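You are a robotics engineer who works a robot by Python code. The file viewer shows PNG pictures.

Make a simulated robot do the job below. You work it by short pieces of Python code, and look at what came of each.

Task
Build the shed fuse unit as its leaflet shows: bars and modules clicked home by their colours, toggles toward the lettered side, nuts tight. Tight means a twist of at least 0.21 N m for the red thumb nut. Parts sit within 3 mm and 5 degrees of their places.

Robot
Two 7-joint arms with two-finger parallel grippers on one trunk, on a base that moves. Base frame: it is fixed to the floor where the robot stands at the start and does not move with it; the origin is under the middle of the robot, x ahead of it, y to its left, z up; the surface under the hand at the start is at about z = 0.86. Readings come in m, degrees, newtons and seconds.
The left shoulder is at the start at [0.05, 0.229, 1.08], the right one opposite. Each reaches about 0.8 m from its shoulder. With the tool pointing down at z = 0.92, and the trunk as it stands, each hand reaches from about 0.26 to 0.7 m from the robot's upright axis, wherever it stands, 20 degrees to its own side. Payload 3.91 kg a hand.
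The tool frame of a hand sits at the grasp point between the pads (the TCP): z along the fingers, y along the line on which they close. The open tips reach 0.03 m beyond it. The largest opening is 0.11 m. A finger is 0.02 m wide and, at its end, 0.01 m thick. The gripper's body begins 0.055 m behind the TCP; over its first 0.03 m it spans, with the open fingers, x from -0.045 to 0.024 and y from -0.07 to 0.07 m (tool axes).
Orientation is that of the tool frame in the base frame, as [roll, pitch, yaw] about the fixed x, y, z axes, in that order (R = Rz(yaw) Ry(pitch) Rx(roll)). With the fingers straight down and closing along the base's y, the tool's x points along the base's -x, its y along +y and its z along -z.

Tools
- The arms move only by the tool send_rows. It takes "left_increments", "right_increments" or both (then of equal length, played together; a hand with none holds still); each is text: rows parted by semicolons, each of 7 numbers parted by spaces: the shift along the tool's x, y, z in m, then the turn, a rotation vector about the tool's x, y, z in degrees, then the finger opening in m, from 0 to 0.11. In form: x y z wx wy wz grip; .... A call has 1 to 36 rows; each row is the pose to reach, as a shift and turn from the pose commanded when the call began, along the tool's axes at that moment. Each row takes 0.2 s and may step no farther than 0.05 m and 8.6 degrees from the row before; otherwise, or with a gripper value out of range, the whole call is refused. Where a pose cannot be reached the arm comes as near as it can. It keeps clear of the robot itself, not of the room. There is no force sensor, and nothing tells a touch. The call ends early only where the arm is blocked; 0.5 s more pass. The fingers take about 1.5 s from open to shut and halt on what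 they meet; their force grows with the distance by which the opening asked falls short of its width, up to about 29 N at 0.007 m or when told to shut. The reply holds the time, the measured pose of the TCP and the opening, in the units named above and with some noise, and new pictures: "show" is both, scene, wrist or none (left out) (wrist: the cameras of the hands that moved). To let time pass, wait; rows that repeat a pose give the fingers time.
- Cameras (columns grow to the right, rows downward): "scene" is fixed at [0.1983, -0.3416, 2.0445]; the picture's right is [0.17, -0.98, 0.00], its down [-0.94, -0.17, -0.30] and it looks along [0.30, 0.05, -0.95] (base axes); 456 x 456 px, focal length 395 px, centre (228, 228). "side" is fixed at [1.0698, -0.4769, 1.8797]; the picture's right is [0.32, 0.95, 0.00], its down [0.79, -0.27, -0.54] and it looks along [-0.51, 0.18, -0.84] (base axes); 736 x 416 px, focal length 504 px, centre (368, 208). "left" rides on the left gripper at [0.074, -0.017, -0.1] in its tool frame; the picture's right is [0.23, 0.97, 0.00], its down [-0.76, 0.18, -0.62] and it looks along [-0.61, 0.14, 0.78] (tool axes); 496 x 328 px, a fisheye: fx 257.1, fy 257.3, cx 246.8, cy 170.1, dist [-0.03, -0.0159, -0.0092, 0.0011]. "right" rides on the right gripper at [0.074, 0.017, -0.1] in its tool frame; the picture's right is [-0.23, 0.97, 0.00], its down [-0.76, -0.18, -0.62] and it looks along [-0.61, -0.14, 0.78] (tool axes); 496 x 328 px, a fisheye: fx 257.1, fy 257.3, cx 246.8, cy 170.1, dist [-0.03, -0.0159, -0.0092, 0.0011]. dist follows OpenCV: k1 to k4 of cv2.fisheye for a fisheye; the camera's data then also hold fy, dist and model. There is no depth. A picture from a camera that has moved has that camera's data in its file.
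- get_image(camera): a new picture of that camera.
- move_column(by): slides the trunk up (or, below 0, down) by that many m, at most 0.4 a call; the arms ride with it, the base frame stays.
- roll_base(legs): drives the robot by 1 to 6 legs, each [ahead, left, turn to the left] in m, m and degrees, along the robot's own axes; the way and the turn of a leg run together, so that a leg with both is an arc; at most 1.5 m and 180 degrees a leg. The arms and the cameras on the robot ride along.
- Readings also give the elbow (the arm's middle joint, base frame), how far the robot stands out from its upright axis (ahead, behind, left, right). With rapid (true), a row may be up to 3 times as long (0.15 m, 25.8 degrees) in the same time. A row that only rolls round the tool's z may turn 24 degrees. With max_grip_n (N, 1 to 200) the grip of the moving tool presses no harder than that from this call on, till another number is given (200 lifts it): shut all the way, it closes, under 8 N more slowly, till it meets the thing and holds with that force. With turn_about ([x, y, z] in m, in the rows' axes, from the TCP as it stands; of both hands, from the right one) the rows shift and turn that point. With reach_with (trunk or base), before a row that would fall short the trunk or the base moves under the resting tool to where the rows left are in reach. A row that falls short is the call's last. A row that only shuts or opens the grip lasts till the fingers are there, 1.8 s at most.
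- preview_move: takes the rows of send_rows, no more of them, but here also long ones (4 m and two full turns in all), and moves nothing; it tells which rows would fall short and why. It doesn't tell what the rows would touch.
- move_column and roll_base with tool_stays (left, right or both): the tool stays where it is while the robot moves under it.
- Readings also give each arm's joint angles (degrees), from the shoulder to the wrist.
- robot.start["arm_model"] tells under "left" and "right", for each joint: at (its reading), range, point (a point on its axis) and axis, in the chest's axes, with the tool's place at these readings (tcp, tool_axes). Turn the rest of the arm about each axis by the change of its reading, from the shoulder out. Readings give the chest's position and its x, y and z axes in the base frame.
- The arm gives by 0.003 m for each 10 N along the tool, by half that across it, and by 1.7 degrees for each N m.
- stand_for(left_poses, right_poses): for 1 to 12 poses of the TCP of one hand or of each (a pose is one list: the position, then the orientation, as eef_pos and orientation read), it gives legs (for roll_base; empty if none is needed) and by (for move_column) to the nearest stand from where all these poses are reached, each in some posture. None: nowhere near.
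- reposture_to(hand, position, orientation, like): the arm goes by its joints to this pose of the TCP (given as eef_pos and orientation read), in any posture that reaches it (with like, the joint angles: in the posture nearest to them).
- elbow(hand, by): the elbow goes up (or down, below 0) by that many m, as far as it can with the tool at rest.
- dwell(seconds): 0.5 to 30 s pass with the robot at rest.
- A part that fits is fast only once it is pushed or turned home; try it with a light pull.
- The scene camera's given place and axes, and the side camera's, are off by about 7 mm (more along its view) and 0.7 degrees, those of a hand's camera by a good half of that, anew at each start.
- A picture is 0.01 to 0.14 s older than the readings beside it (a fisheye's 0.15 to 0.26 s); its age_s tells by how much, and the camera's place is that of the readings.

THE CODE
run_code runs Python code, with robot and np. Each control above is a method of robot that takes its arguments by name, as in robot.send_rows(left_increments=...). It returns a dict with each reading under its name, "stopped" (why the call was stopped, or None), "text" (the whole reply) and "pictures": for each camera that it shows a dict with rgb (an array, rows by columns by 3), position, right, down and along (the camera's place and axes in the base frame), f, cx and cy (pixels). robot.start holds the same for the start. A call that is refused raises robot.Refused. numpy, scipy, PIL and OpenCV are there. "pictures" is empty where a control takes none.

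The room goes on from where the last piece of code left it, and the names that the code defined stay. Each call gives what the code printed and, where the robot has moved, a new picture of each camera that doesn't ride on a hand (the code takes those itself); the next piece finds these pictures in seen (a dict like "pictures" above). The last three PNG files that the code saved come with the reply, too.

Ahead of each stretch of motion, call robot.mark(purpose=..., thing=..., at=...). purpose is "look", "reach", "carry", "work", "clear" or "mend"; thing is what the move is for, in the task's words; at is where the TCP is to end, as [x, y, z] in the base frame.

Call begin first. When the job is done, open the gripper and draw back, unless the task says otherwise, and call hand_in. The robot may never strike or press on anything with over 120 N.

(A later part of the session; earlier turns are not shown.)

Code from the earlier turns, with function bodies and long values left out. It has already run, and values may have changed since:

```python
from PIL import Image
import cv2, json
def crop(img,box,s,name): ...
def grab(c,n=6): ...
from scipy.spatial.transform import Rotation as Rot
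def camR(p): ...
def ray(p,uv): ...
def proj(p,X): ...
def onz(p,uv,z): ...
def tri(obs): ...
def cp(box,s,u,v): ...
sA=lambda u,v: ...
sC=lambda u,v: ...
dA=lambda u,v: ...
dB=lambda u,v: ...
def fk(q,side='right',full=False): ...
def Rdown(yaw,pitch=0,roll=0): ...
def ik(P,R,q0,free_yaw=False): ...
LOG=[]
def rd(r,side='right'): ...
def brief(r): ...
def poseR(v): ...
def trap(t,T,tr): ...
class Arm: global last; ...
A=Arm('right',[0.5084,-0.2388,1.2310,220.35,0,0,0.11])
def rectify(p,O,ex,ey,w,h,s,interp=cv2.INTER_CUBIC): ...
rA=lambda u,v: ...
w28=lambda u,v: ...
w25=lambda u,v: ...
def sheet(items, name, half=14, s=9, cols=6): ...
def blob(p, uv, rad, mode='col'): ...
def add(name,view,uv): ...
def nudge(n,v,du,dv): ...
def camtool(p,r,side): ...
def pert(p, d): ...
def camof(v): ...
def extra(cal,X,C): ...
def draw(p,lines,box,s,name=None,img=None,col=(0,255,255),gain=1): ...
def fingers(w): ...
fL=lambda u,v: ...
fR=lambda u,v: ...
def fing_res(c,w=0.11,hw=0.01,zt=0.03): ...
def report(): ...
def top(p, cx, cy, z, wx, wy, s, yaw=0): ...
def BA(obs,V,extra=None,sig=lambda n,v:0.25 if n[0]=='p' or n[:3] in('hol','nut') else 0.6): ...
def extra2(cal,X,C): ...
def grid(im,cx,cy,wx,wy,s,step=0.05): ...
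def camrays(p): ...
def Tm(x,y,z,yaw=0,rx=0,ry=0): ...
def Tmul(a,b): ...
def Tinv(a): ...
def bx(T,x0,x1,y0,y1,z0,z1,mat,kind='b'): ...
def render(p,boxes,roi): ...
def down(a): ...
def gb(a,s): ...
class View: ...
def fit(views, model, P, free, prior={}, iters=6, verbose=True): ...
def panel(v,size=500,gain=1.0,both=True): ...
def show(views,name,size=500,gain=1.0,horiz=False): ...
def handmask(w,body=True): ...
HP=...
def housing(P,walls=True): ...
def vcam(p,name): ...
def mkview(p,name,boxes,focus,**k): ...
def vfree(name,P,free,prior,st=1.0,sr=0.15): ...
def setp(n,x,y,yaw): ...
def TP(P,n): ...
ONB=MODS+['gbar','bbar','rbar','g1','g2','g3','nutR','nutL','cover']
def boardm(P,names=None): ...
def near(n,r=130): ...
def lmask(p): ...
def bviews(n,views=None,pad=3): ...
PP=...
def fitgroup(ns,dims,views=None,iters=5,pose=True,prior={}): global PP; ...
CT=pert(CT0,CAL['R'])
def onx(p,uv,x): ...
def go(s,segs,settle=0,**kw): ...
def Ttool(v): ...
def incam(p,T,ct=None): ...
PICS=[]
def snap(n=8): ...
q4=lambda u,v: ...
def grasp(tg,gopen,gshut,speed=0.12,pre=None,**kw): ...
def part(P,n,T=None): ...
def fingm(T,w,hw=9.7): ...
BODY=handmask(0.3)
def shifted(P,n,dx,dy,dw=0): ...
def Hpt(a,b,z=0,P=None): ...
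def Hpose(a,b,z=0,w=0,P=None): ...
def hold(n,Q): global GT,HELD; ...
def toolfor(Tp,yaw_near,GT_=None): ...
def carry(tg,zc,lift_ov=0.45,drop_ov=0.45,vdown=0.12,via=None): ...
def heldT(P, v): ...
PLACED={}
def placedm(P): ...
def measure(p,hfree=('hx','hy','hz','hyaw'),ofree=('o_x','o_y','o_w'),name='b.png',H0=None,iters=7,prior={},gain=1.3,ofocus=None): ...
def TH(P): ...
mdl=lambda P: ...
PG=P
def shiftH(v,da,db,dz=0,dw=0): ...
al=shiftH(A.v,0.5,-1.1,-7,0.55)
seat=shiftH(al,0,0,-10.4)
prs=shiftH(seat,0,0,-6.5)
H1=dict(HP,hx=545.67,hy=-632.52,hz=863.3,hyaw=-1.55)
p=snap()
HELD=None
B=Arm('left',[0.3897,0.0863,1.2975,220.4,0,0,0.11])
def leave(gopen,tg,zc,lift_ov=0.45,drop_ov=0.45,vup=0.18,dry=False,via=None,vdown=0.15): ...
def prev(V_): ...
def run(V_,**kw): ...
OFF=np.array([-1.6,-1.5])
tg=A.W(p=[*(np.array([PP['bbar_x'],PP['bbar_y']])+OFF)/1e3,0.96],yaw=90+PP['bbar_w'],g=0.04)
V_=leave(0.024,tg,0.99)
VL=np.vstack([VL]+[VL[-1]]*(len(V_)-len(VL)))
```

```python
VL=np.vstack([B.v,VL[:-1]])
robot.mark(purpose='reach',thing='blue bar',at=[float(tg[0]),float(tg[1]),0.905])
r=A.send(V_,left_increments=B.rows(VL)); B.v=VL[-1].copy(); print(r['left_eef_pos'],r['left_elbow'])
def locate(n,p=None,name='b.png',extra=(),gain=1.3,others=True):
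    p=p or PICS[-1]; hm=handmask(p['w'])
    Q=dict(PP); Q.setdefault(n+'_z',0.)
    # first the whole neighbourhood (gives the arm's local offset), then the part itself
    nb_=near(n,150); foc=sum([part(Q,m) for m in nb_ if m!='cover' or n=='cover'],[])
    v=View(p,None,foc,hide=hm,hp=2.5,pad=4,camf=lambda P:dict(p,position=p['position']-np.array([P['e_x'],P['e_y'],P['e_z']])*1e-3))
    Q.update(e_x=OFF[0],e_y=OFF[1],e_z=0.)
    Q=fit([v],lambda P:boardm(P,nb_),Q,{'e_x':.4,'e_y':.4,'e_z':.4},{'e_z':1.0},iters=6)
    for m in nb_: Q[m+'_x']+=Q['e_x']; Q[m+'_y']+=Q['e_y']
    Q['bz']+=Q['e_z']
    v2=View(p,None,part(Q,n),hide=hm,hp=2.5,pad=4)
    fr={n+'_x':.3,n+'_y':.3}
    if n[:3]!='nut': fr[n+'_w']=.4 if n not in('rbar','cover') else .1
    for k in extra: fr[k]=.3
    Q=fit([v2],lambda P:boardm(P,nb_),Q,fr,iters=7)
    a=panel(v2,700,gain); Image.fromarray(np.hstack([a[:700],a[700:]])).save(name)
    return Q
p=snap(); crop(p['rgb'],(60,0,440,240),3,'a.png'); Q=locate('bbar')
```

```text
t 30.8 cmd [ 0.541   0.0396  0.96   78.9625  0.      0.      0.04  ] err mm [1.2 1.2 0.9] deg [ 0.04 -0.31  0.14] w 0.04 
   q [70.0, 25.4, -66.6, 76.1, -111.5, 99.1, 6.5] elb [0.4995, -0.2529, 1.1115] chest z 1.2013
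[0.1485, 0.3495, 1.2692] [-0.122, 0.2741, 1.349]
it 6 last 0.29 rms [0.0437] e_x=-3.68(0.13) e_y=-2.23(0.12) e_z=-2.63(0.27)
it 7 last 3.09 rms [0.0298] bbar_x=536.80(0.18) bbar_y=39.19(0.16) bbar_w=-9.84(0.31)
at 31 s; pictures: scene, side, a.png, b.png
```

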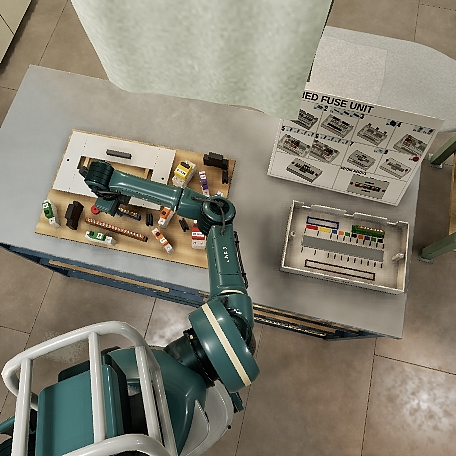

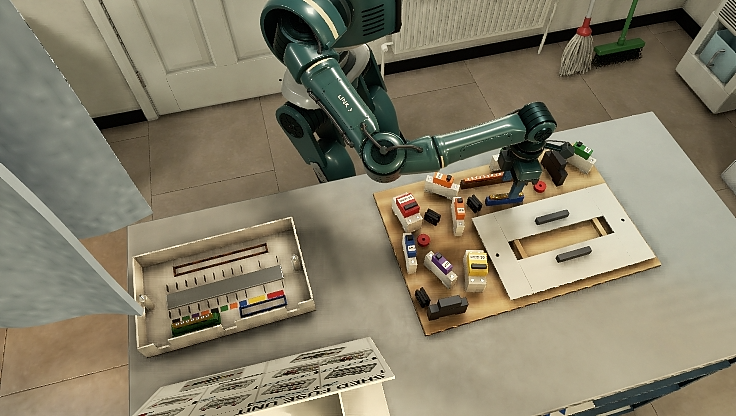

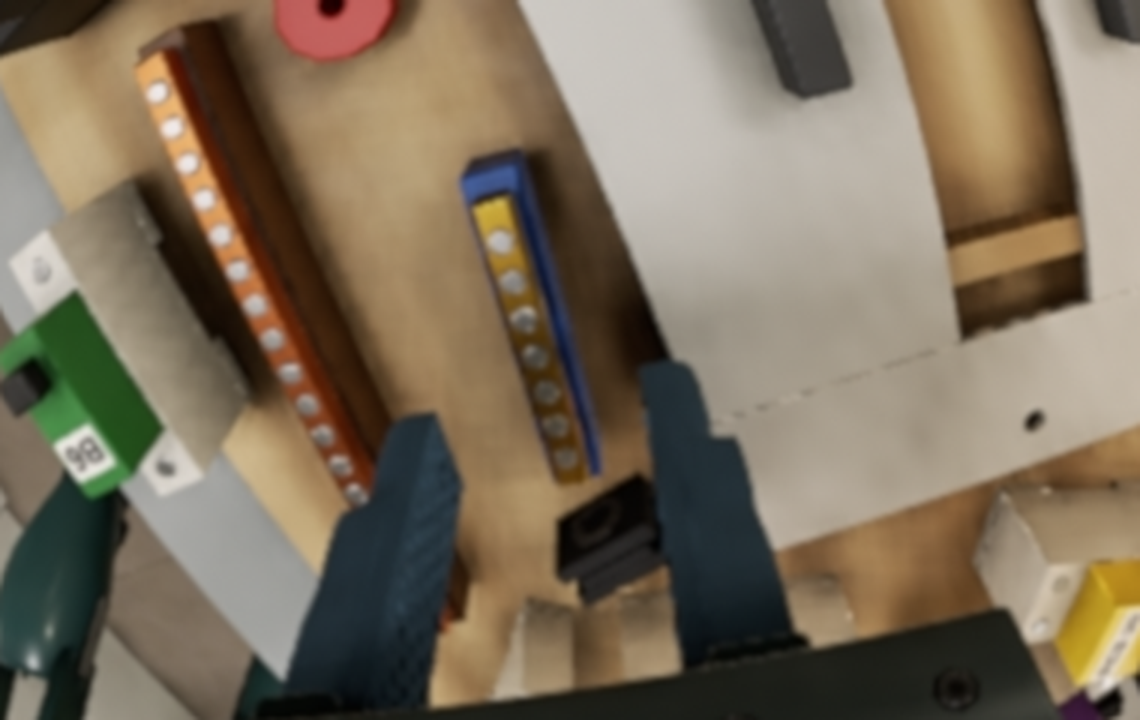

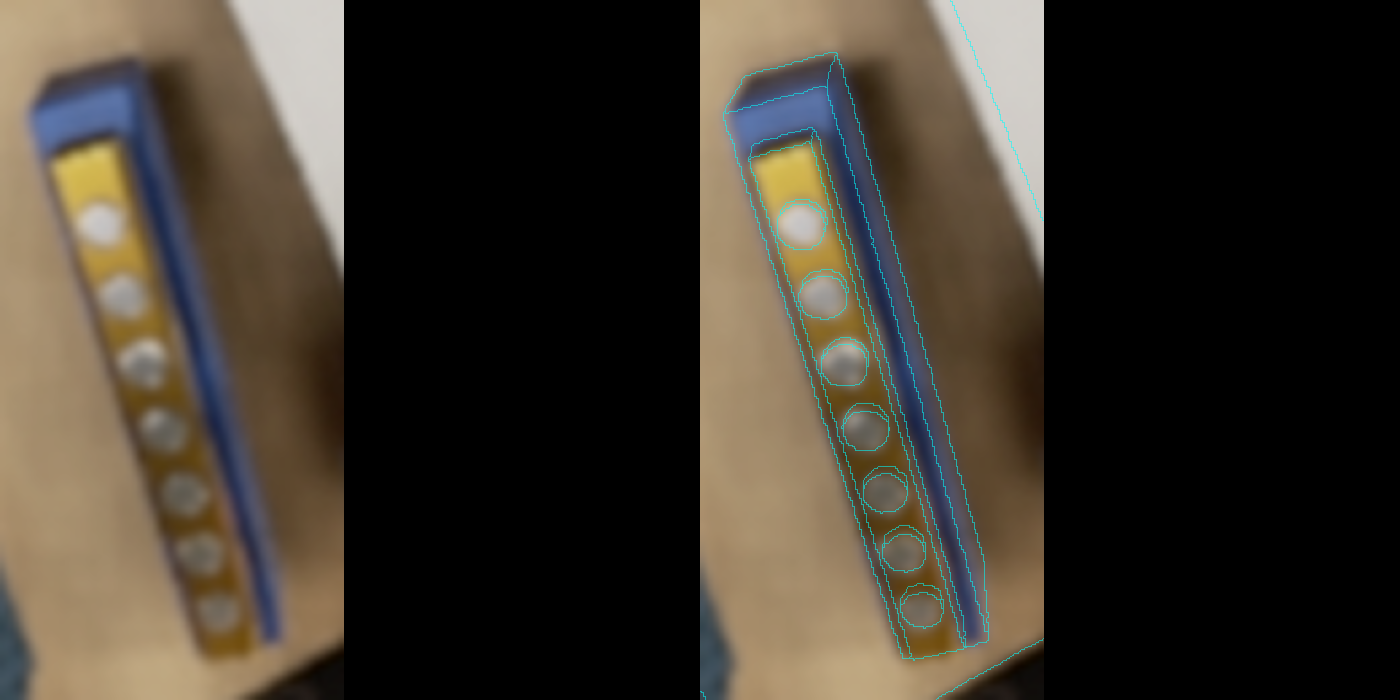

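```python
hm=handmask(p['w']); n='bbar'; nb_=near(n,150)
v2=View(p,None,part(Q,n),hide=hm,hp=2.5,pad=4)
Q=fit([v2],lambda P:boardm(P,nb_),Q,{n+'_x':.3,n+'_y':.3,n+'_w':.4},iters=10)
Q2=fit([v2],lambda P:boardm(P,nb_),Q,{n+'_x':.3,n+'_y':.3,n+'_w':.4,n+'_z':.5},iters=10)
a=panel(v2,700,1.3); Image.fromarray(np.hstack([a[:700],a[700:]])).save('b.png')
v=View(p,None,boardm(Q)[1:],hide=hm); v.lab=render(p,boardm(Q),v.roi); Image.fromarray(panel(v,1500,1.2,both=False)[:850]).save('a.png')
```

```text
it 2 last 0.08 rms [0.0289] bbar_x=536.55(0.08) bbar_y=39.16(0.11) bbar_w=-10.18(0.16)
it 4 last 0.06 rms [0.0289] bbar_x=536.75(0.14) bbar_y=39.38(0.17) bbar_w=-10.23(0.15) bbar_z=1.04(0.55)
at 31 s; pictures: b.png, a.png
```

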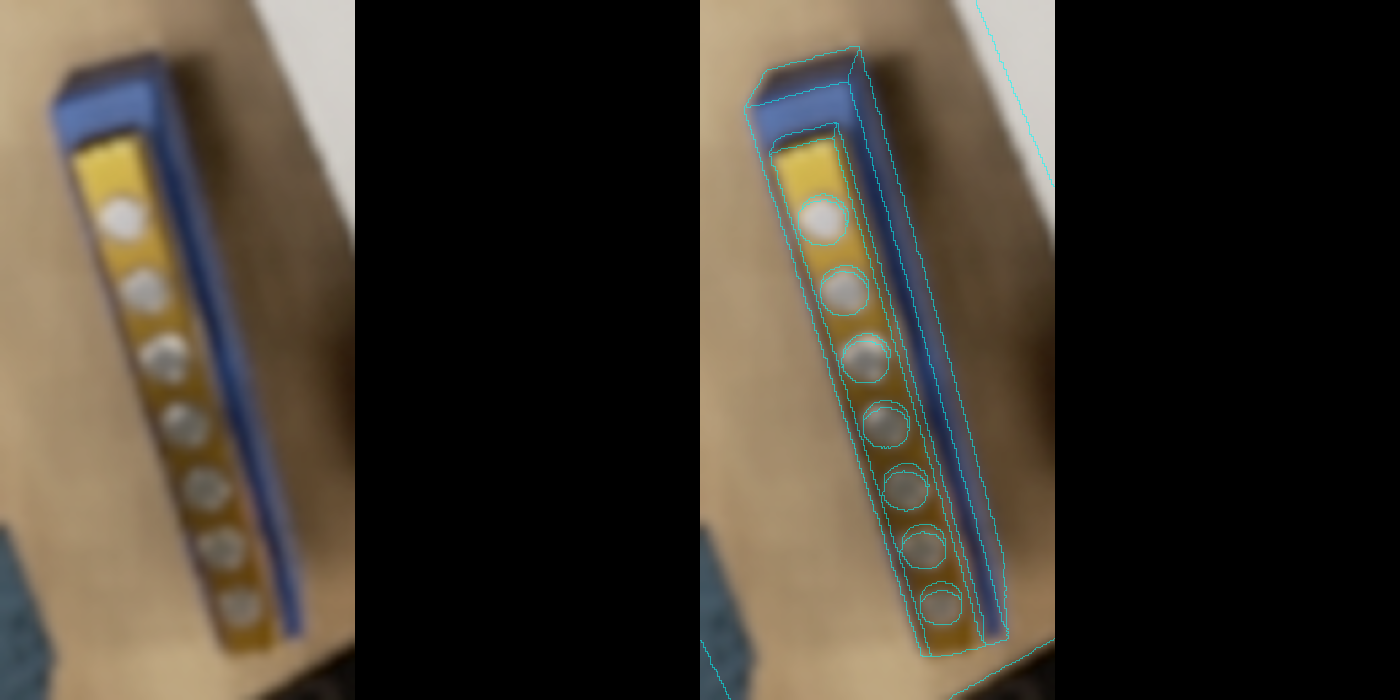

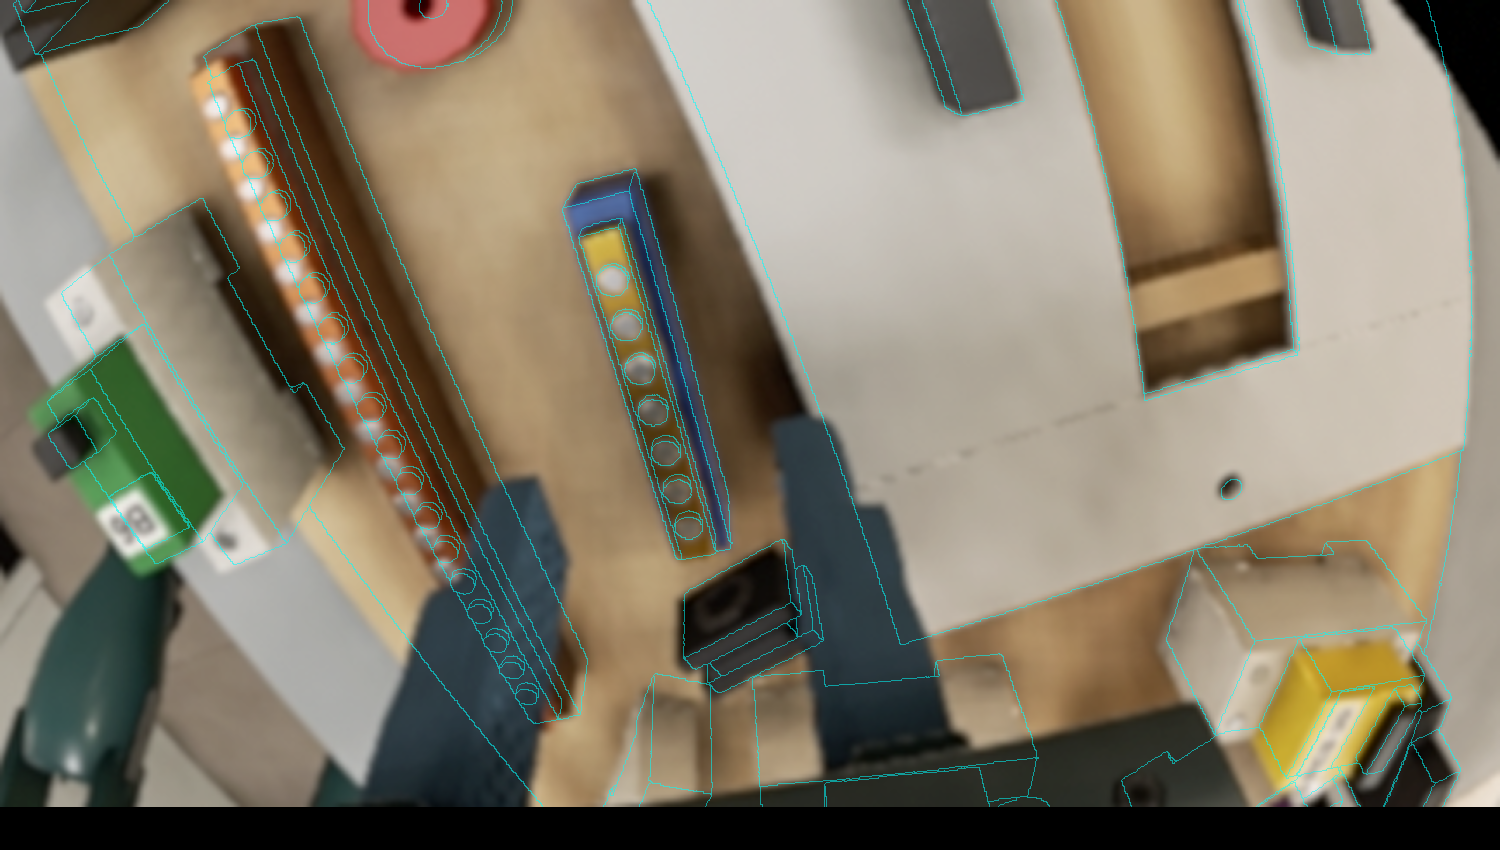

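```python
ns=['bbar','rbar','greenA','nutL','g1','yellow']
foc=sum([part(PP,n) for n in ns],[])
p0=dict(p,position=p['position']+np.array([5.5,2,0])*1e-3)
v=mkview(p0,'h',None,foc,hide=hm,hp=3.5,pad=7)
P=dict(PP); free={}; prior={}; vfree('h',P,free,prior,5,0.5); free={k:2*x for k,x in free.items()}
P=fit([v],lambda P:boardm(P),P,free,prior,iters=10)
cg=v.cam(P); print('cam shift',(cg['position']-p['position'])*1e3,'rot world deg',Rot.from_matrix(camR(cg).T@camR(p)).as_rotvec(degrees=True))
v=View(cg,None,boardm(PP)[1:],hide=hm); v.lab=render(cg,boardm(PP),v.roi); Image.fromarray(panel(v,1500,1.2,both=False)[:850]).save('a.png')
print(p['age_s'],p['raw'],p['position'],p['along'])
for sd_,vv,r in LOG:
    q=r['right_joint angles']; Pq,Rq=fk(q); Rc=np.array(r['chest axes']).T; Rc=Rot.from_euler('z',40.32,degrees=True).as_matrix(); Pw=Rc@Pq+np.array([0.030,-0.1995,1.2])
    print(np.round(vv[:4],4),np.round((np.array(r['right_eef_pos'])-vv[:3])*1e3,1),np.round((Pw-vv[:3])*1e3,1),np.round(Rot.from_matrix(Rc@Rq@poseR(vv).T).as_rotvec(degrees=True),2),r['chest position'])
```

```text
it 8 last 0.06 rms [0.0407] v_h_0=-1.08(0.27) v_h_1=1.02(0.30) v_h_2=1.22(0.13) v_h_3=0.15(0.08) v_h_4=0.33(0.07) v_h_5=0.46(0.04)
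cam shift [ 3.8667  1.0307 -0.3042] rot world deg [-0.0895 -0.5569 -0.1603]
0.242 {'position': array([0.5732, 0.1104, 1.0614]), 'right': array([ 0.9131, -0.4078,  0.0042]), 'down': array([-0.3214, -0.7136,  0.6225]), 'along': array([-0.2509, -0.5697, -0.7826])} [0.5788 0.113  1.0597] [-0.2659 -0.5652 -0.781 ]
[  0.714  -0.59    1.075 175.   ] [ 1.1 -0.6  0.3] [ 0.3 -0.4  0.6] [-0.03  0.07  0.08] [0.0306, -0.1999, 1.1991]
[ 0.535 -0.53   1.03  88.   ] [1.6 0.9 0.5] [0.3 2.  1.7] [-0.13 -0.04 -0.17] [0.0306, -0.1999, 1.1989]
[ 0.4395 -0.195   0.975  85.3   ] [0.3 1.5 1.1] [0.  1.8 0.9] [-0.13  0.    0.1 ] [0.0313, -0.2005, 1.2003]
[ 0.4377 -0.195   0.905  85.15  ] [-0.3  0.3  0.3] [0.6 1.9 0.1] [-0.08  0.01 -0.16] [0.0313, -0.2005, 1.2003]
[ 0.6118 -0.7044  0.9216 88.0189] [-0.6  1.4  0.3] [-0.6  2.   1.8] [ 0.07  0.03 -0.24] [0.0306, -0.2001, 1.1979]
[ 0.6123 -0.7055  0.8977 88.5689] [-0.3  0.9  6.5] [0.6 2.  6.9] [ 0.16  0.05 -0.34] [0.0296, -0.1991, 1.1999]
[ 0.6123 -0.7055  0.9062 88.5689] [-0.3  1.  -2. ] [-0.8  2.2  0.7] [-0.03  0.   -0.44] [0.029, -0.2012, 1.1983]
[ 0.541   0.0396  0.96   78.9625] [1.2 1.2 0.9] [ 1.2  1.8 -1. ] [-0.06 -0.28  0.1 ] [0.0297, -0.201, 1.2013]
at 31 s; pictures: a.png
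```

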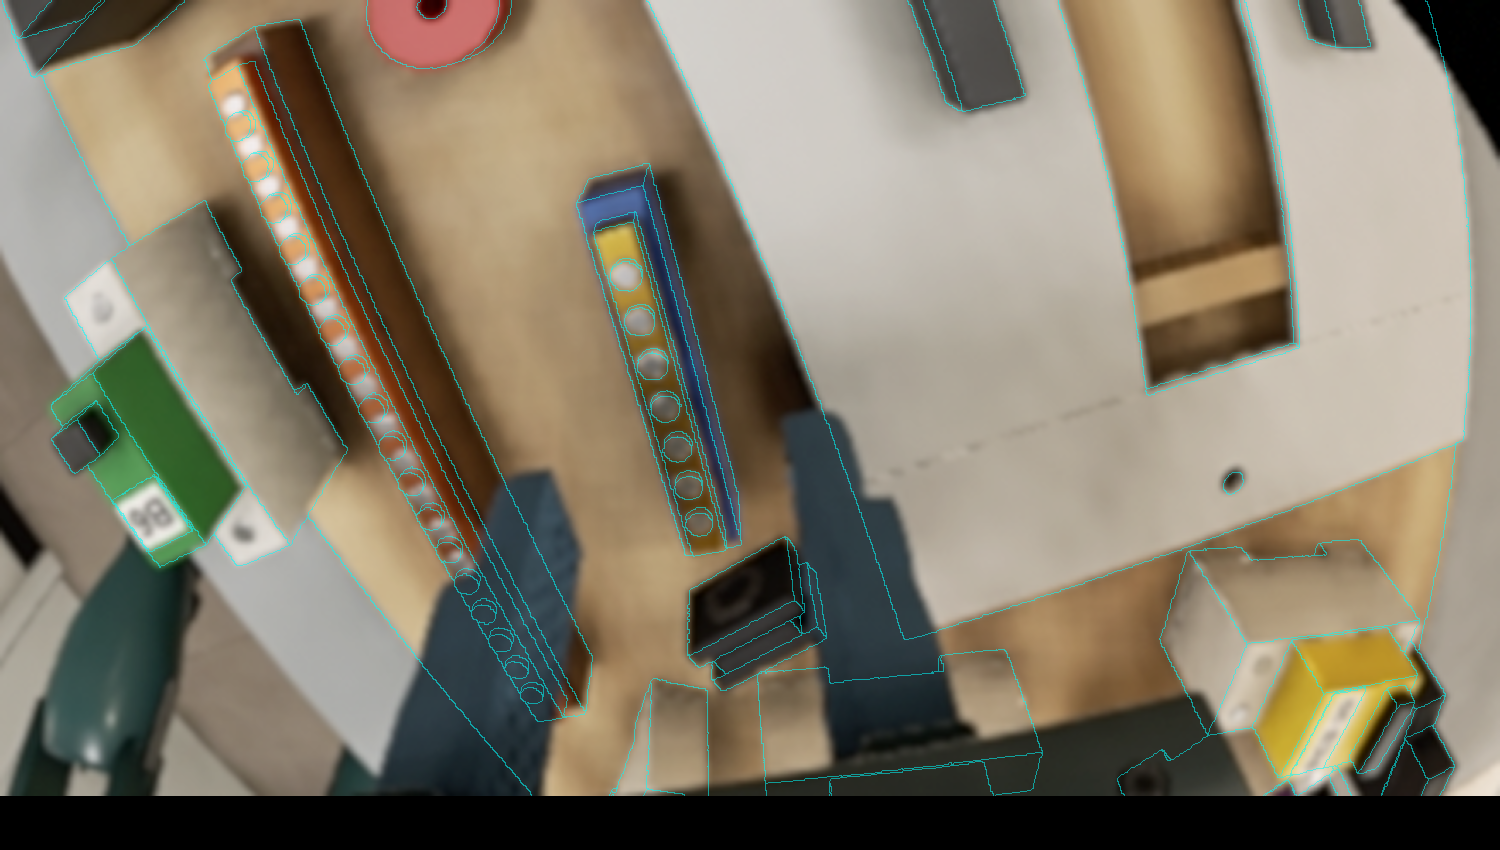

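```python
r=grasp(A.W(p=[0.5397,0.0395,0.904],yaw=79.7),0.025,0.004)
p=snap(); crop(p['rgb'],(60,0,440,240),3,'a.png')
def inhand(n,Q,p=None,free=('x','y','w'),name='b.png',gain=1.3,iters=8,extra={},pad=4):
    # fit the gripped part, still standing on the board, in the picture taken at the grip
    p=p or PICS[-1]; hm=handmask(p['w']); Q=dict(Q)
    for k in free: Q.setdefault(n+'_'+k,0.)
    v2=View(p,None,part(Q,n),hide=hm,hp=2.5,pad=pad)
    Q=fit([v2],lambda P:part(P,n),Q,{n+'_'+k:.3 for k in free}|extra,iters=iters)
    a=panel(v2,700,gain); Image.fromarray(np.hstack([a[:700],a[700:]])).save(name); return Q
Q=inhand('bbar',dict(PP,bbar_x=539.3,bbar_y=39.5,bbar_w=-10.3),free=('x','y','w','z'))
hold('bbar',Q)
```

```text
t 33.1 cmd [ 0.5397  0.0395  0.904  79.7     0.      0.      0.004 ] err mm [ 1.  -0.4  0. ] deg [-0.05 -0.3  -0.1 ] w 0.0134 
   q [65.5, 24.8, -69.0, 73.7, -114.3, 92.9, 4.9] elb [0.4911, -0.259, 1.0902] chest z 1.2013
it 8 last 0.21 rms [0.0276] bbar_x=539.05(0.20) bbar_y=38.94(0.17) bbar_w=-9.75(0.24) bbar_z=-1.82(0.51)
in hand: origin [-0.66 -0.54 41.82] 
 [[ 0.0095  1.      0.    ]
 [ 1.     -0.0095  0.    ]
 [ 0.      0.     -1.    ]]
at 33 s; pictures: scene, side, a.png, b.png
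```

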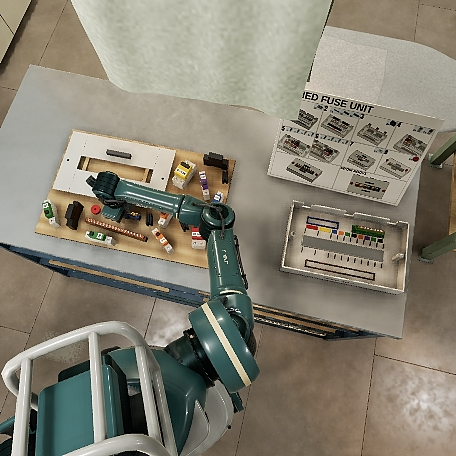

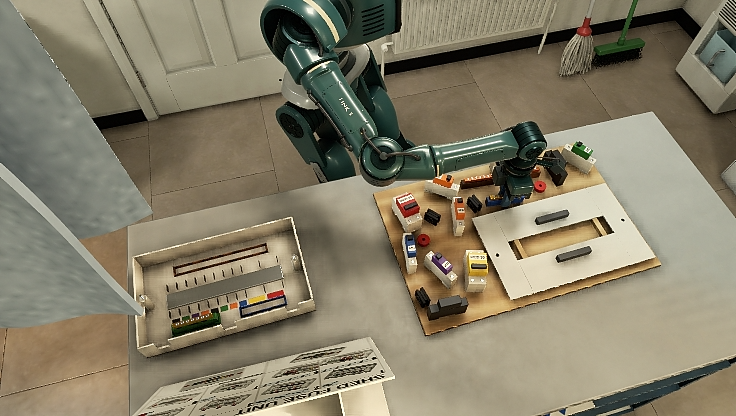

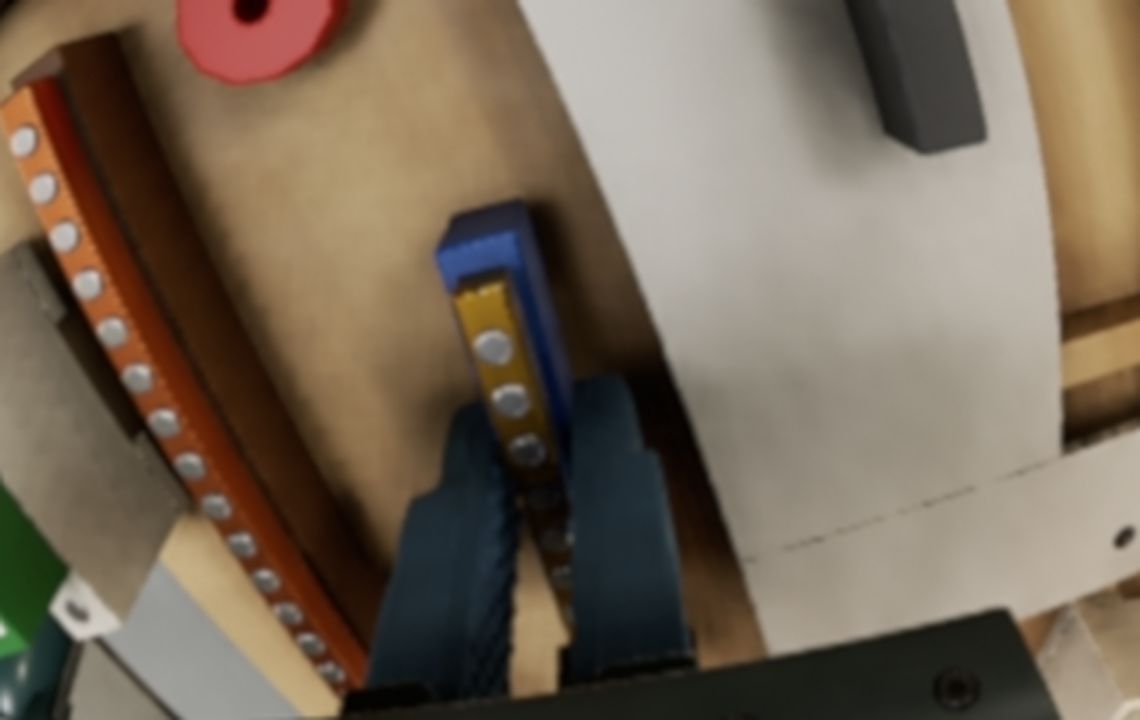

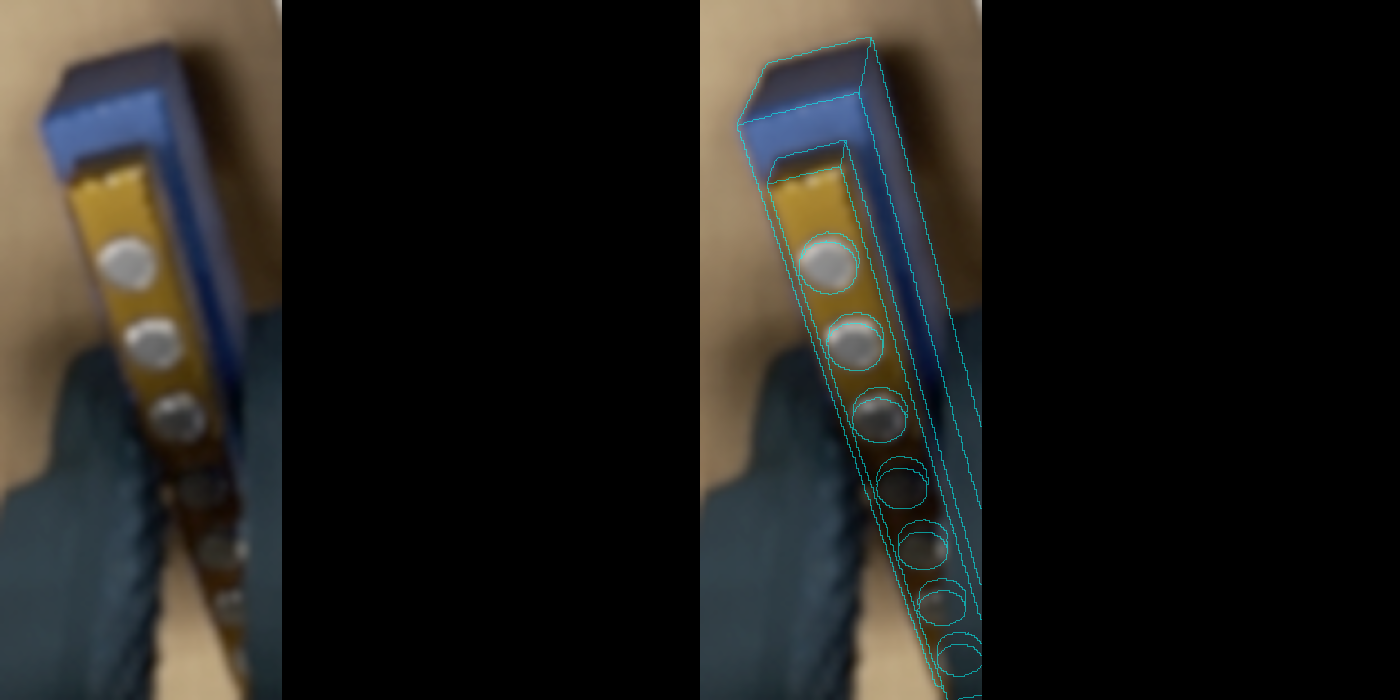

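```python
Q=inhand('bbar',dict(Q,bbar_z=-0.3,bbar_w=-10.3),free=('x','y'))
hold('bbar',Q)
HC=dict(HP,hx=545.3,hy=-632.3,hz=863.3,hyaw=-1.6)
def relfit(p,guess=(0,0,0),name='b.png',gain=1.3,iters=8,walls=False,xfocus=None,coarse=False,big=1400):
    # pose of the tool in the housing's frame, from the hand picture; the held part is masked out
    P=dict(PP); P.update(HP); P.update({k:HC[k] for k in('hx','hy','hz','hyaw')})
    p0=dict(p,position=p['position']+np.array(guess)*1e-3); Tc=(camR(CT).T,CT['position'])
    hm=handmask(p['w'])
    if HELD:
        hb=part(P,HELD,Tmul(Ttool(p['cmd']),GT)); hm=hm|(cv2.dilate((down((render(p,hb,(0,0,496,328))>0).astype(np.float32))>0).astype(np.uint8),np.ones((7,7),np.uint8))>0)
    stat=housing(P)+placedm(P); foc=(housing(P)[1:] if walls else housing(P,False)[1:])+(xfocus(P) if xfocus else [])
    for stp in ([2.5,1] if coarse else [1]):
        v=mkview(p0,'h',None,foc,hide=hm,hp=2.5*stp,pad=5); free={}; prior={}; vfree('h',P,free,prior,5,0.25); free={k:stp*x for k,x in free.items()}
        P=fit([v],lambda P:stat,P,free,prior,iters=iters,verbose=(stp==1))
    cg=v.cam(P); Tt=Tmul((camR(cg).T,cg['position']),Tinv(Tc))
    print('tool - cmd mm',np.round((Tt[1]-p['cmd'][:3])*1e3,2),'deg',np.round(Rot.from_matrix(Tt[0]@poseR(p['cmd']).T).as_rotvec(degrees=True),2))
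    Th=Tmul(Tinv(TH(P)),Tt); out=dict(Th=Th,cam=cg,P=P,Tt=Tt); bs=stat
    if HELD:
        Tb=Tmul(Th,GT); e=Rot.from_matrix(Tb[0]).as_euler('ZYX',degrees=True); out.update(pos=Tb[1]*1e3,eul=e); bs=stat+part(P,HELD,Tmul(Tt,GT))
        print(HELD,'in housing frame: a,b,z',np.round(Tb[1]*1e3,2),'yaw,ry,rx',np.round(e,2))
    vv=View(cg,None,foc+(part(P,HELD,Tmul(Tt,GT)) if HELD else []),hide=BODY,pad=8); vv.lab=render(cg,bs,vv.roi); w_,h_=vv.roi[2]-vv.roi[0],vv.roi[3]-vv.roi[1]
    Image.fromarray(panel(vv,big,gain,both=False)[:int(big*h_/max(w_,h_)),:int(big*w_/max(w_,h_))]).save(name)
    return out
tg=toolfor(Hpose(68.6,70,15,P=HC),88); sg=carry(tg,0.995,vdown=0.1)
if A.preview(sg).startswith('every'):
    robot.mark(purpose='carry',thing='blue bar',at=[float(tg[0]),float(tg[1]),0.904])
    r=A.go(sg,settle=3); p=snap(); F=relfit(p)
```

```text
it 3 last 0.03 rms [0.0284] bbar_x=539.14(0.08) bbar_y=39.41(0.08)
in hand: origin [-0.19 -0.54 40.3 ] 
 [[ 0.  1.  0.]
 [ 1. -0.  0.]
 [ 0.  0. -1.]]
21 rows: every row is in reach
t 38.0 cmd [ 0.6164 -0.5641  0.9186 88.4     0.      0.      0.004 ] err mm [ 0.2  0.5 -0.7] deg [ 0.09 -0.2  -0.3 ] w 0.0134 
   q [56.7, 109.7, -88.0, 88.3, -76.9, 61.1, -72.4] elb [0.3566, -0.6168, 1.248] chest z 1.2016
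it 8 last 0.12 rms [0.0222] v_h_0=0.44(0.12) v_h_1=0.71(0.13) v_h_2=1.16(0.12) v_h_3=0.23(0.03) v_h_4=-0.14(0.04) v_h_5=0.23(0.03)
tool - cmd mm [-0.13 -0.87 -0.79] deg [ 0.21 -0.09 -0.27]
bbar in housing frame: a,b,z [68.55 69.28 14.21] yaw,ry,rx [-0.27 -0.08  0.21]
at 38 s; pictures: scene, side, b.png
```

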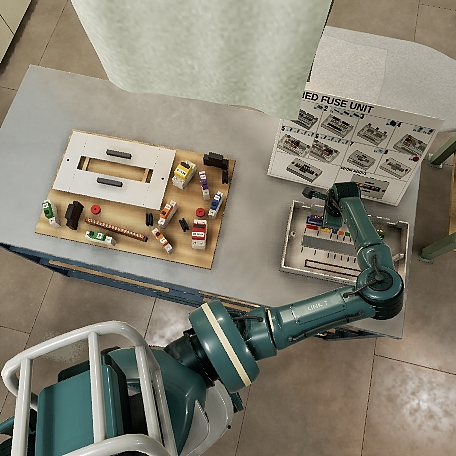

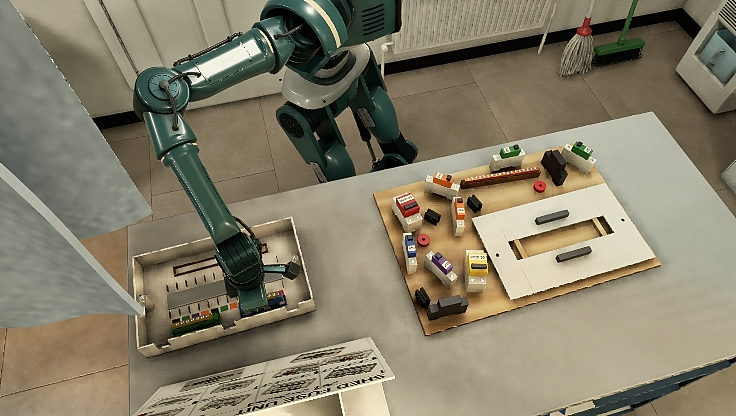

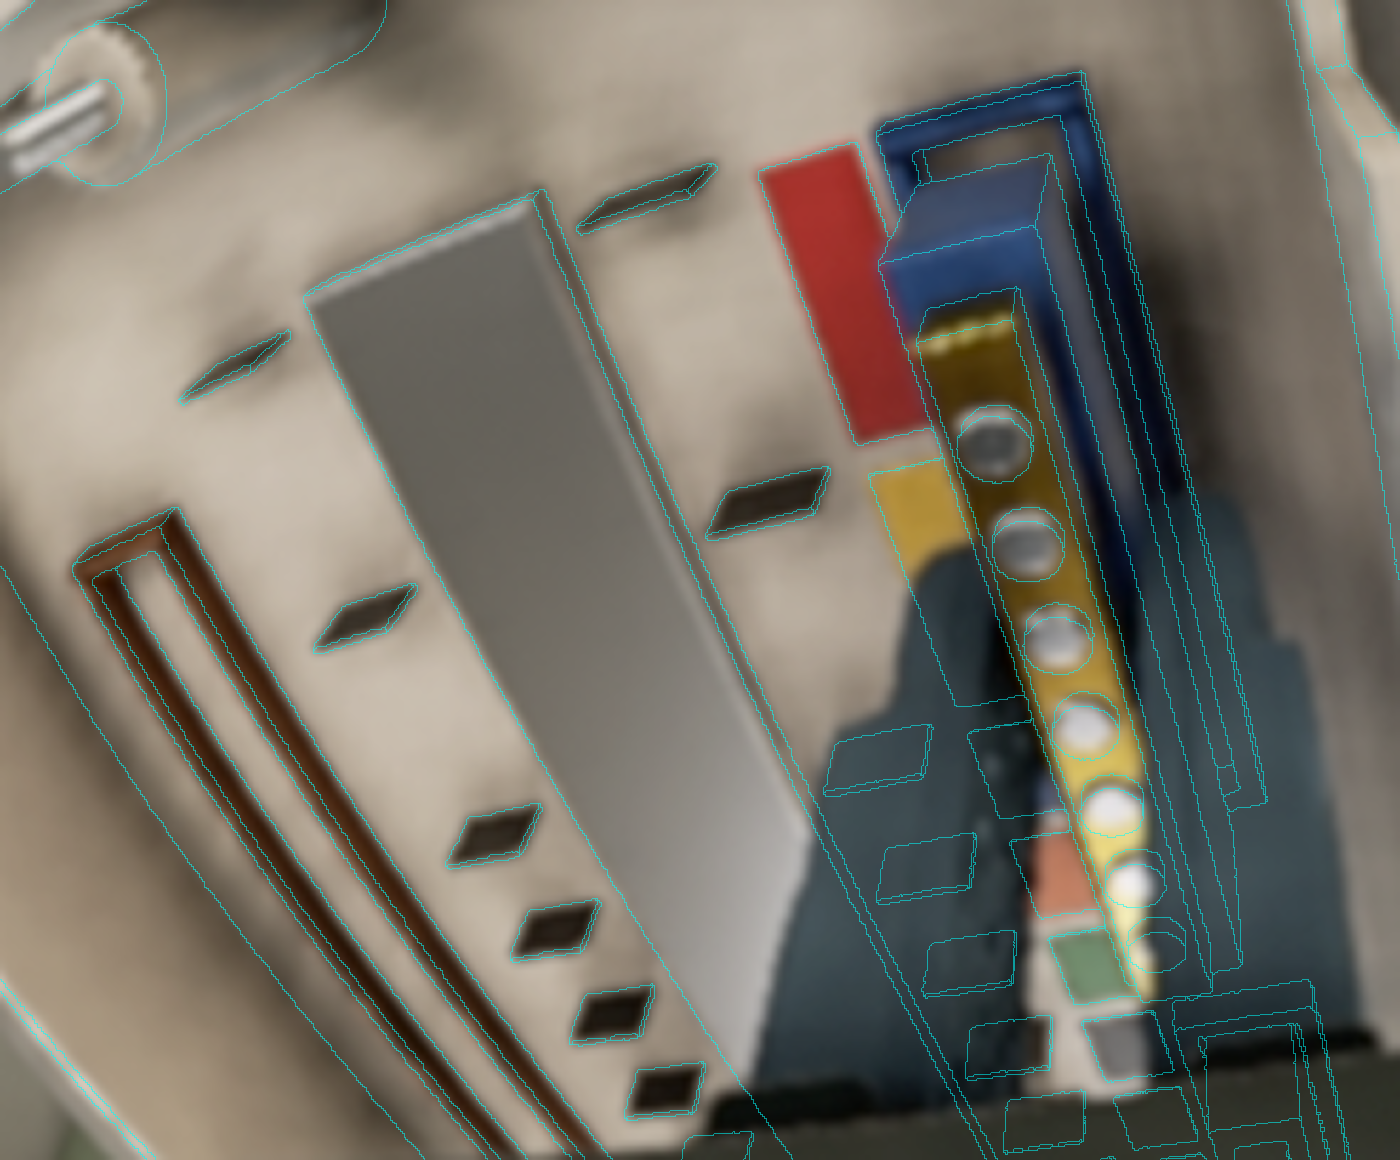

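```python
def insert(F,a,b,zs=0,wt=0,press=6.5,pull=2.5,drop=5,v=0.025,thing='',tilt=False):
    global seat
    dw=((wt-F['eul'][0]+90)%180)-90
    # turn about the part's origin, not the TCP
    o=(poseR(A.v)@GT[1])*1e3; dl=np.radians(dw)*np.array([-o[1],o[0]])
    al=shiftH(A.v,a-F['pos'][0]-dl[0],b-F['pos'][1]-dl[1],-drop,dw); seat=shiftH(al,0,0,-(F['pos'][2]-zs-drop)); prs=shiftH(seat,0,0,-press)
    robot.mark(purpose='work',thing='press the %s home, light pull'%thing,at=list(seat[:3]))
    V1=A.traj([(al,0.03),(prs,v,0.2)]); V_=[V1,V1[-1]]
    if pull is not None:
        v0=A.v.copy(); A.v=prs; V2=A.traj([(shiftH(seat,0,0,pull),0.04)]); A.v=v0; V_+=[V2,V2[-1],V2[-1]]
    else: V_+=[V1[-1]]
    return A.send(np.vstack(V_))
r=insert(F,68.7,70,thing='blue bar'); p=snap(); F2=relfit(p,guess=(0,-0.8,-2.5))
```

```text
t 40.7 cmd [ 0.6165 -0.5633  0.9069 88.6699  0.      0.      0.004 ] err mm [0.8 0.1 0. ] deg [-0.   -0.   -0.07] w 0.0134 
   q [55.9, 108.5, -89.2, 87.5, -76.5, 59.1, -72.9] elb [0.3622, -0.6167, 1.2459] chest z 1.2016
it 8 last 0.1 rms [0.0219] v_h_0=0.18(0.09) v_h_1=1.15(0.10) v_h_2=-0.79(0.09) v_h_3=0.23(0.03) v_h_4=-0.12(0.03) v_h_5=0.03(0.02)
tool - cmd mm [-0.08 -0.79 -1.49] deg [ 0.24  0.01 -0.1 ]
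bbar in housing frame: a,b,z [68.69 70.1   1.8 ] yaw,ry,rx [0.17 0.02 0.24]
at 41 s; pictures: scene, side, b.png
```

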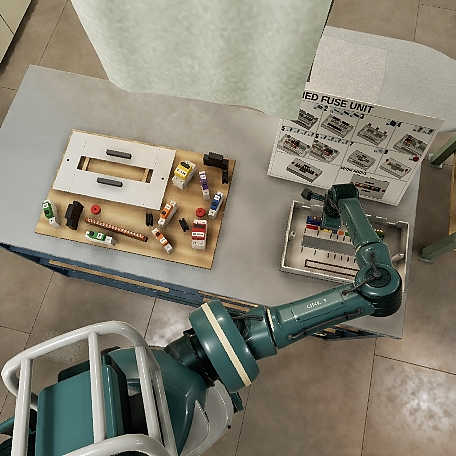

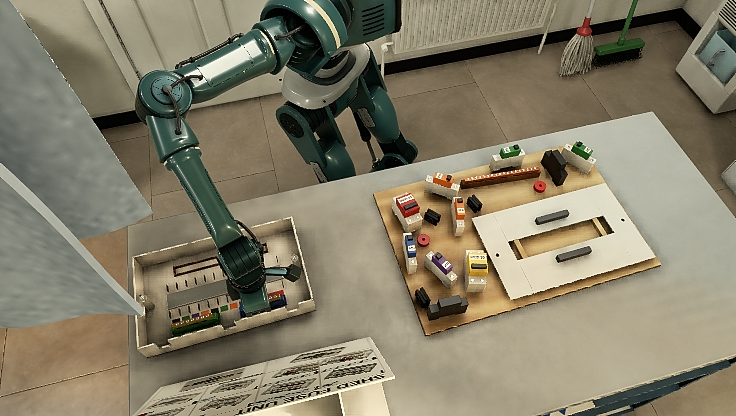

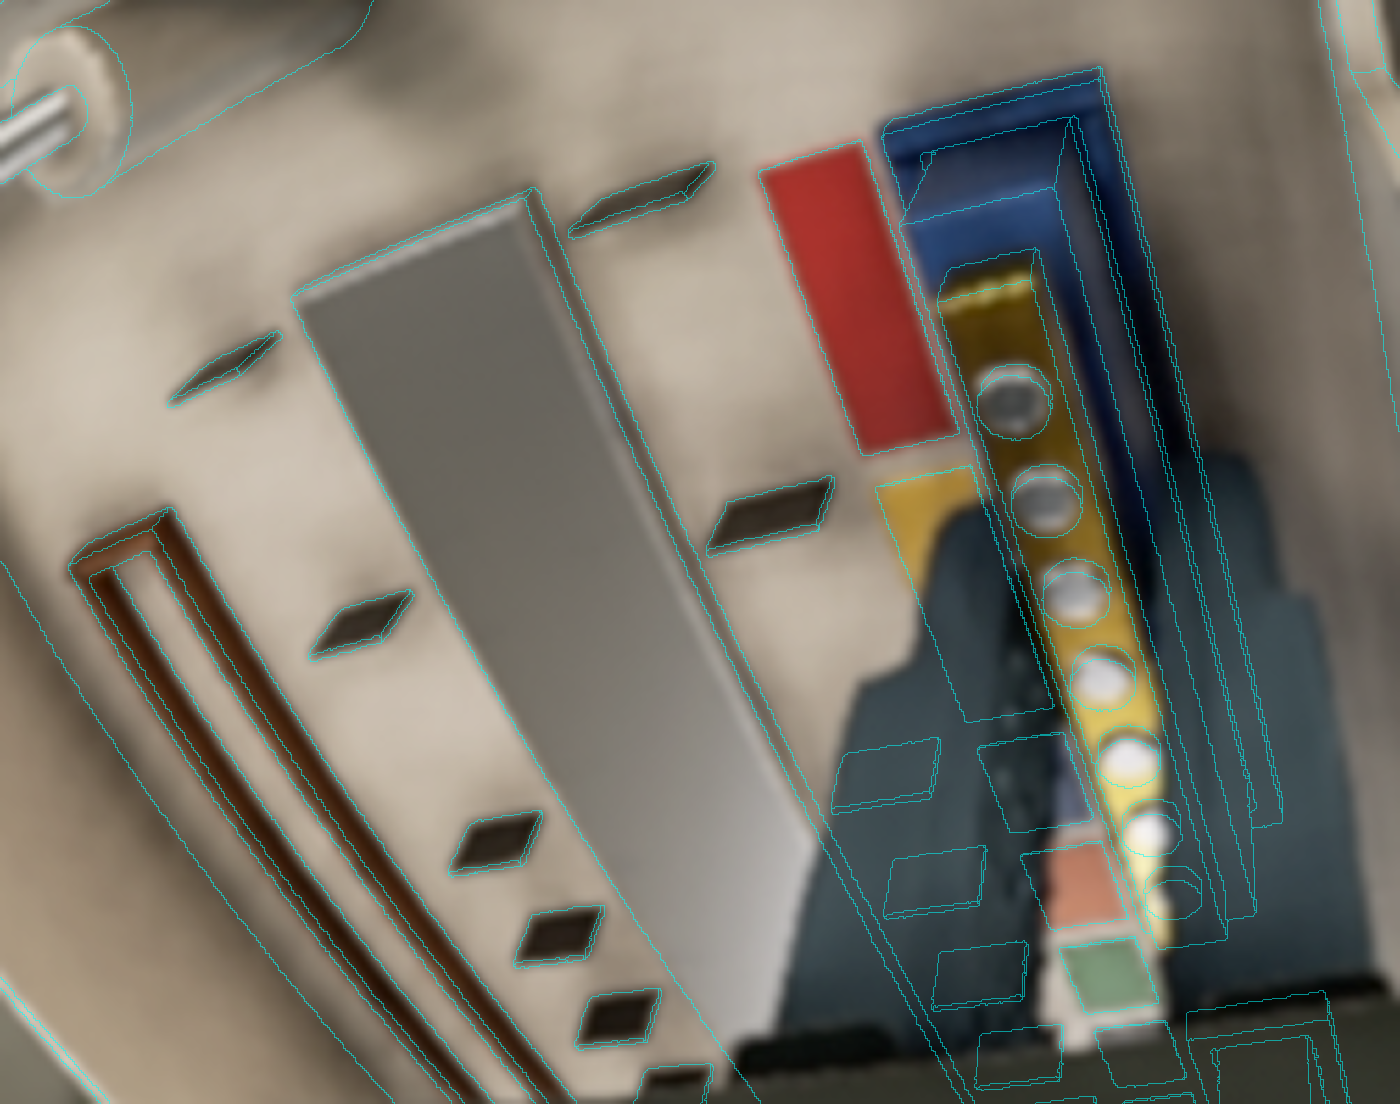

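```python
robot.mark(purpose='work',thing='light pull on the blue bar',at=list(A.v[:3]))
r=A.go([(shiftH(A.v,0,0,2.0),0.03)],settle=2); p=snap(); F3=relfit(p,guess=(0,-0.8,-3.5))
```

```text
t 41.6 cmd [ 0.6165 -0.5633  0.9089 88.6699  0.      0.      0.004 ] err mm [ 1.  -0.3  0.4] deg [-0.   -0.1  -0.07] w 0.0134 
   q [55.9, 108.7, -88.9, 87.7, -76.6, 59.4, -72.9] elb [0.3604, -0.6152, 1.2433] chest z 1.2016
it 8 last 0.13 rms [0.0217] v_h_0=0.06(0.10) v_h_1=1.88(0.11) v_h_2=-2.12(0.10) v_h_3=0.17(0.03) v_h_4=-0.06(0.03) v_h_5=0.01(0.03)
tool - cmd mm [-0.02 -0.63 -0.91] deg [ 0.18 -0.   -0.05]
bbar in housing frame: a,b,z [68.75 70.21  4.38] yaw,ry,rx [ 0.22 -0.    0.18]
at 42 s; pictures: scene, side, b.png
```

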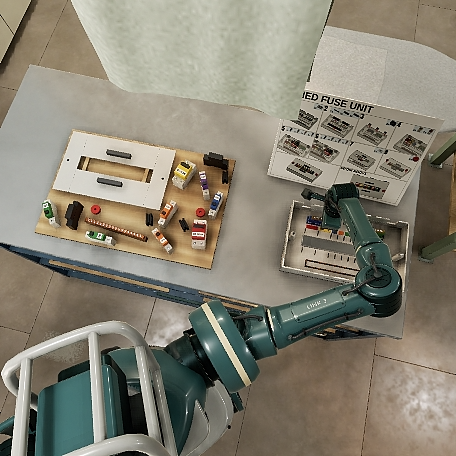

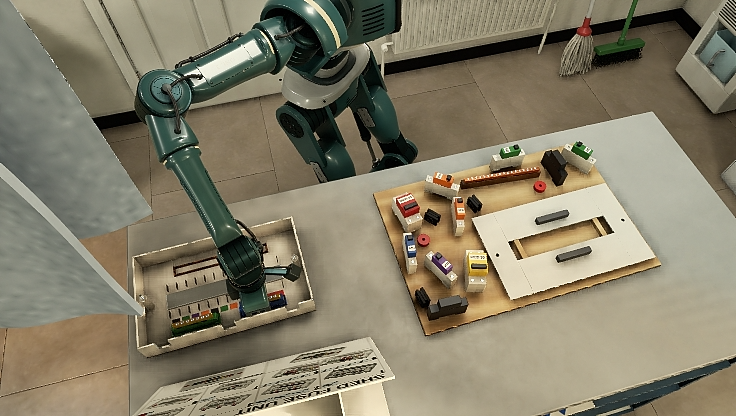

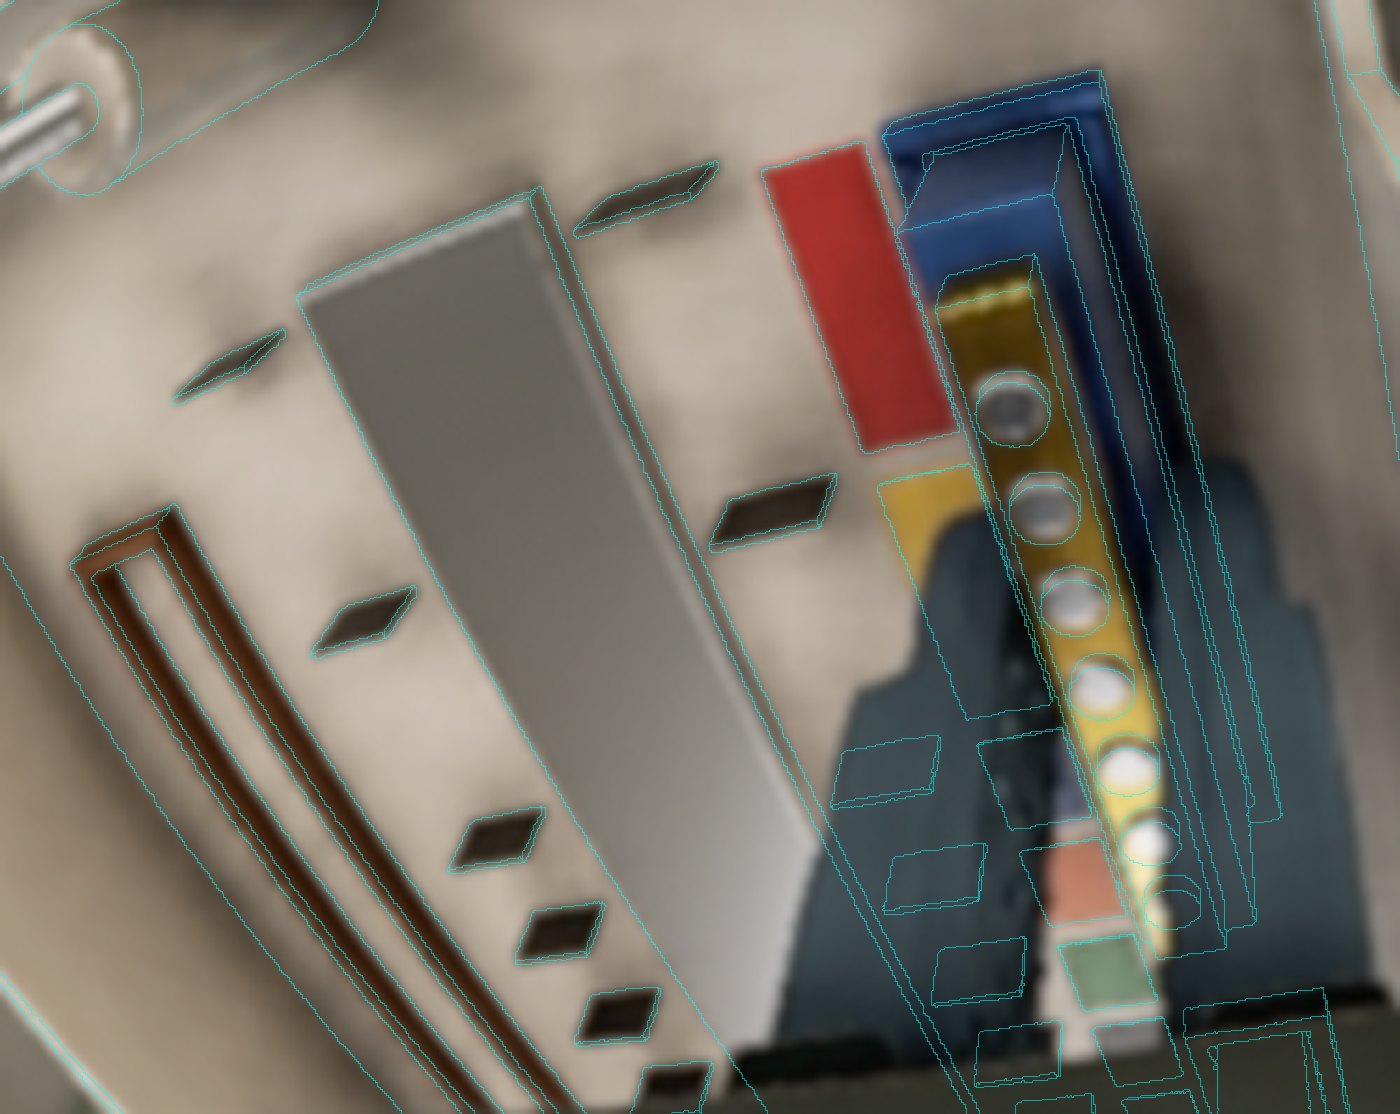

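```python
robot.mark(purpose='work',thing='lift the blue bar clear and press it home again',at=list(seat[:3]))
seat=shiftH(A.v,0,-0.15,-4.4,-0.15)
r=A.go([(shiftH(seat,0,0,13),0.05),(shiftH(seat,0,0,-9),0.03)],settle=2); p=snap(); F4=relfit(p,guess=(0,-0.8,8))
```

```text
t 43.9 cmd [ 0.6165 -0.5635  0.8955 88.5199  0.      0.      0.004 ] err mm [-0.6 -0.1  9.1] deg [-0.   -0.1  -0.02] w 0.0134 
   q [55.3, 108.0, -89.4, 86.8, -76.0, 58.4, -73.3] elb [0.3657, -0.615, 1.2447] chest z 1.2027
it 8 last 0.11 rms [0.0219] v_h_0=-0.33(0.10) v_h_1=0.47(0.11) v_h_2=-0.31(0.10) v_h_3=0.22(0.03) v_h_4=0.05(0.03) v_h_5=0.02(0.03)
tool - cmd mm [-0.14 -0.54  8.21] deg [ 0.2  -0.11  0.02]
bbar in housing frame: a,b,z [68.7  70.18  0.1 ] yaw,ry,rx [ 0.14 -0.1   0.21]
at 44 s; pictures: scene, side, b.png
```

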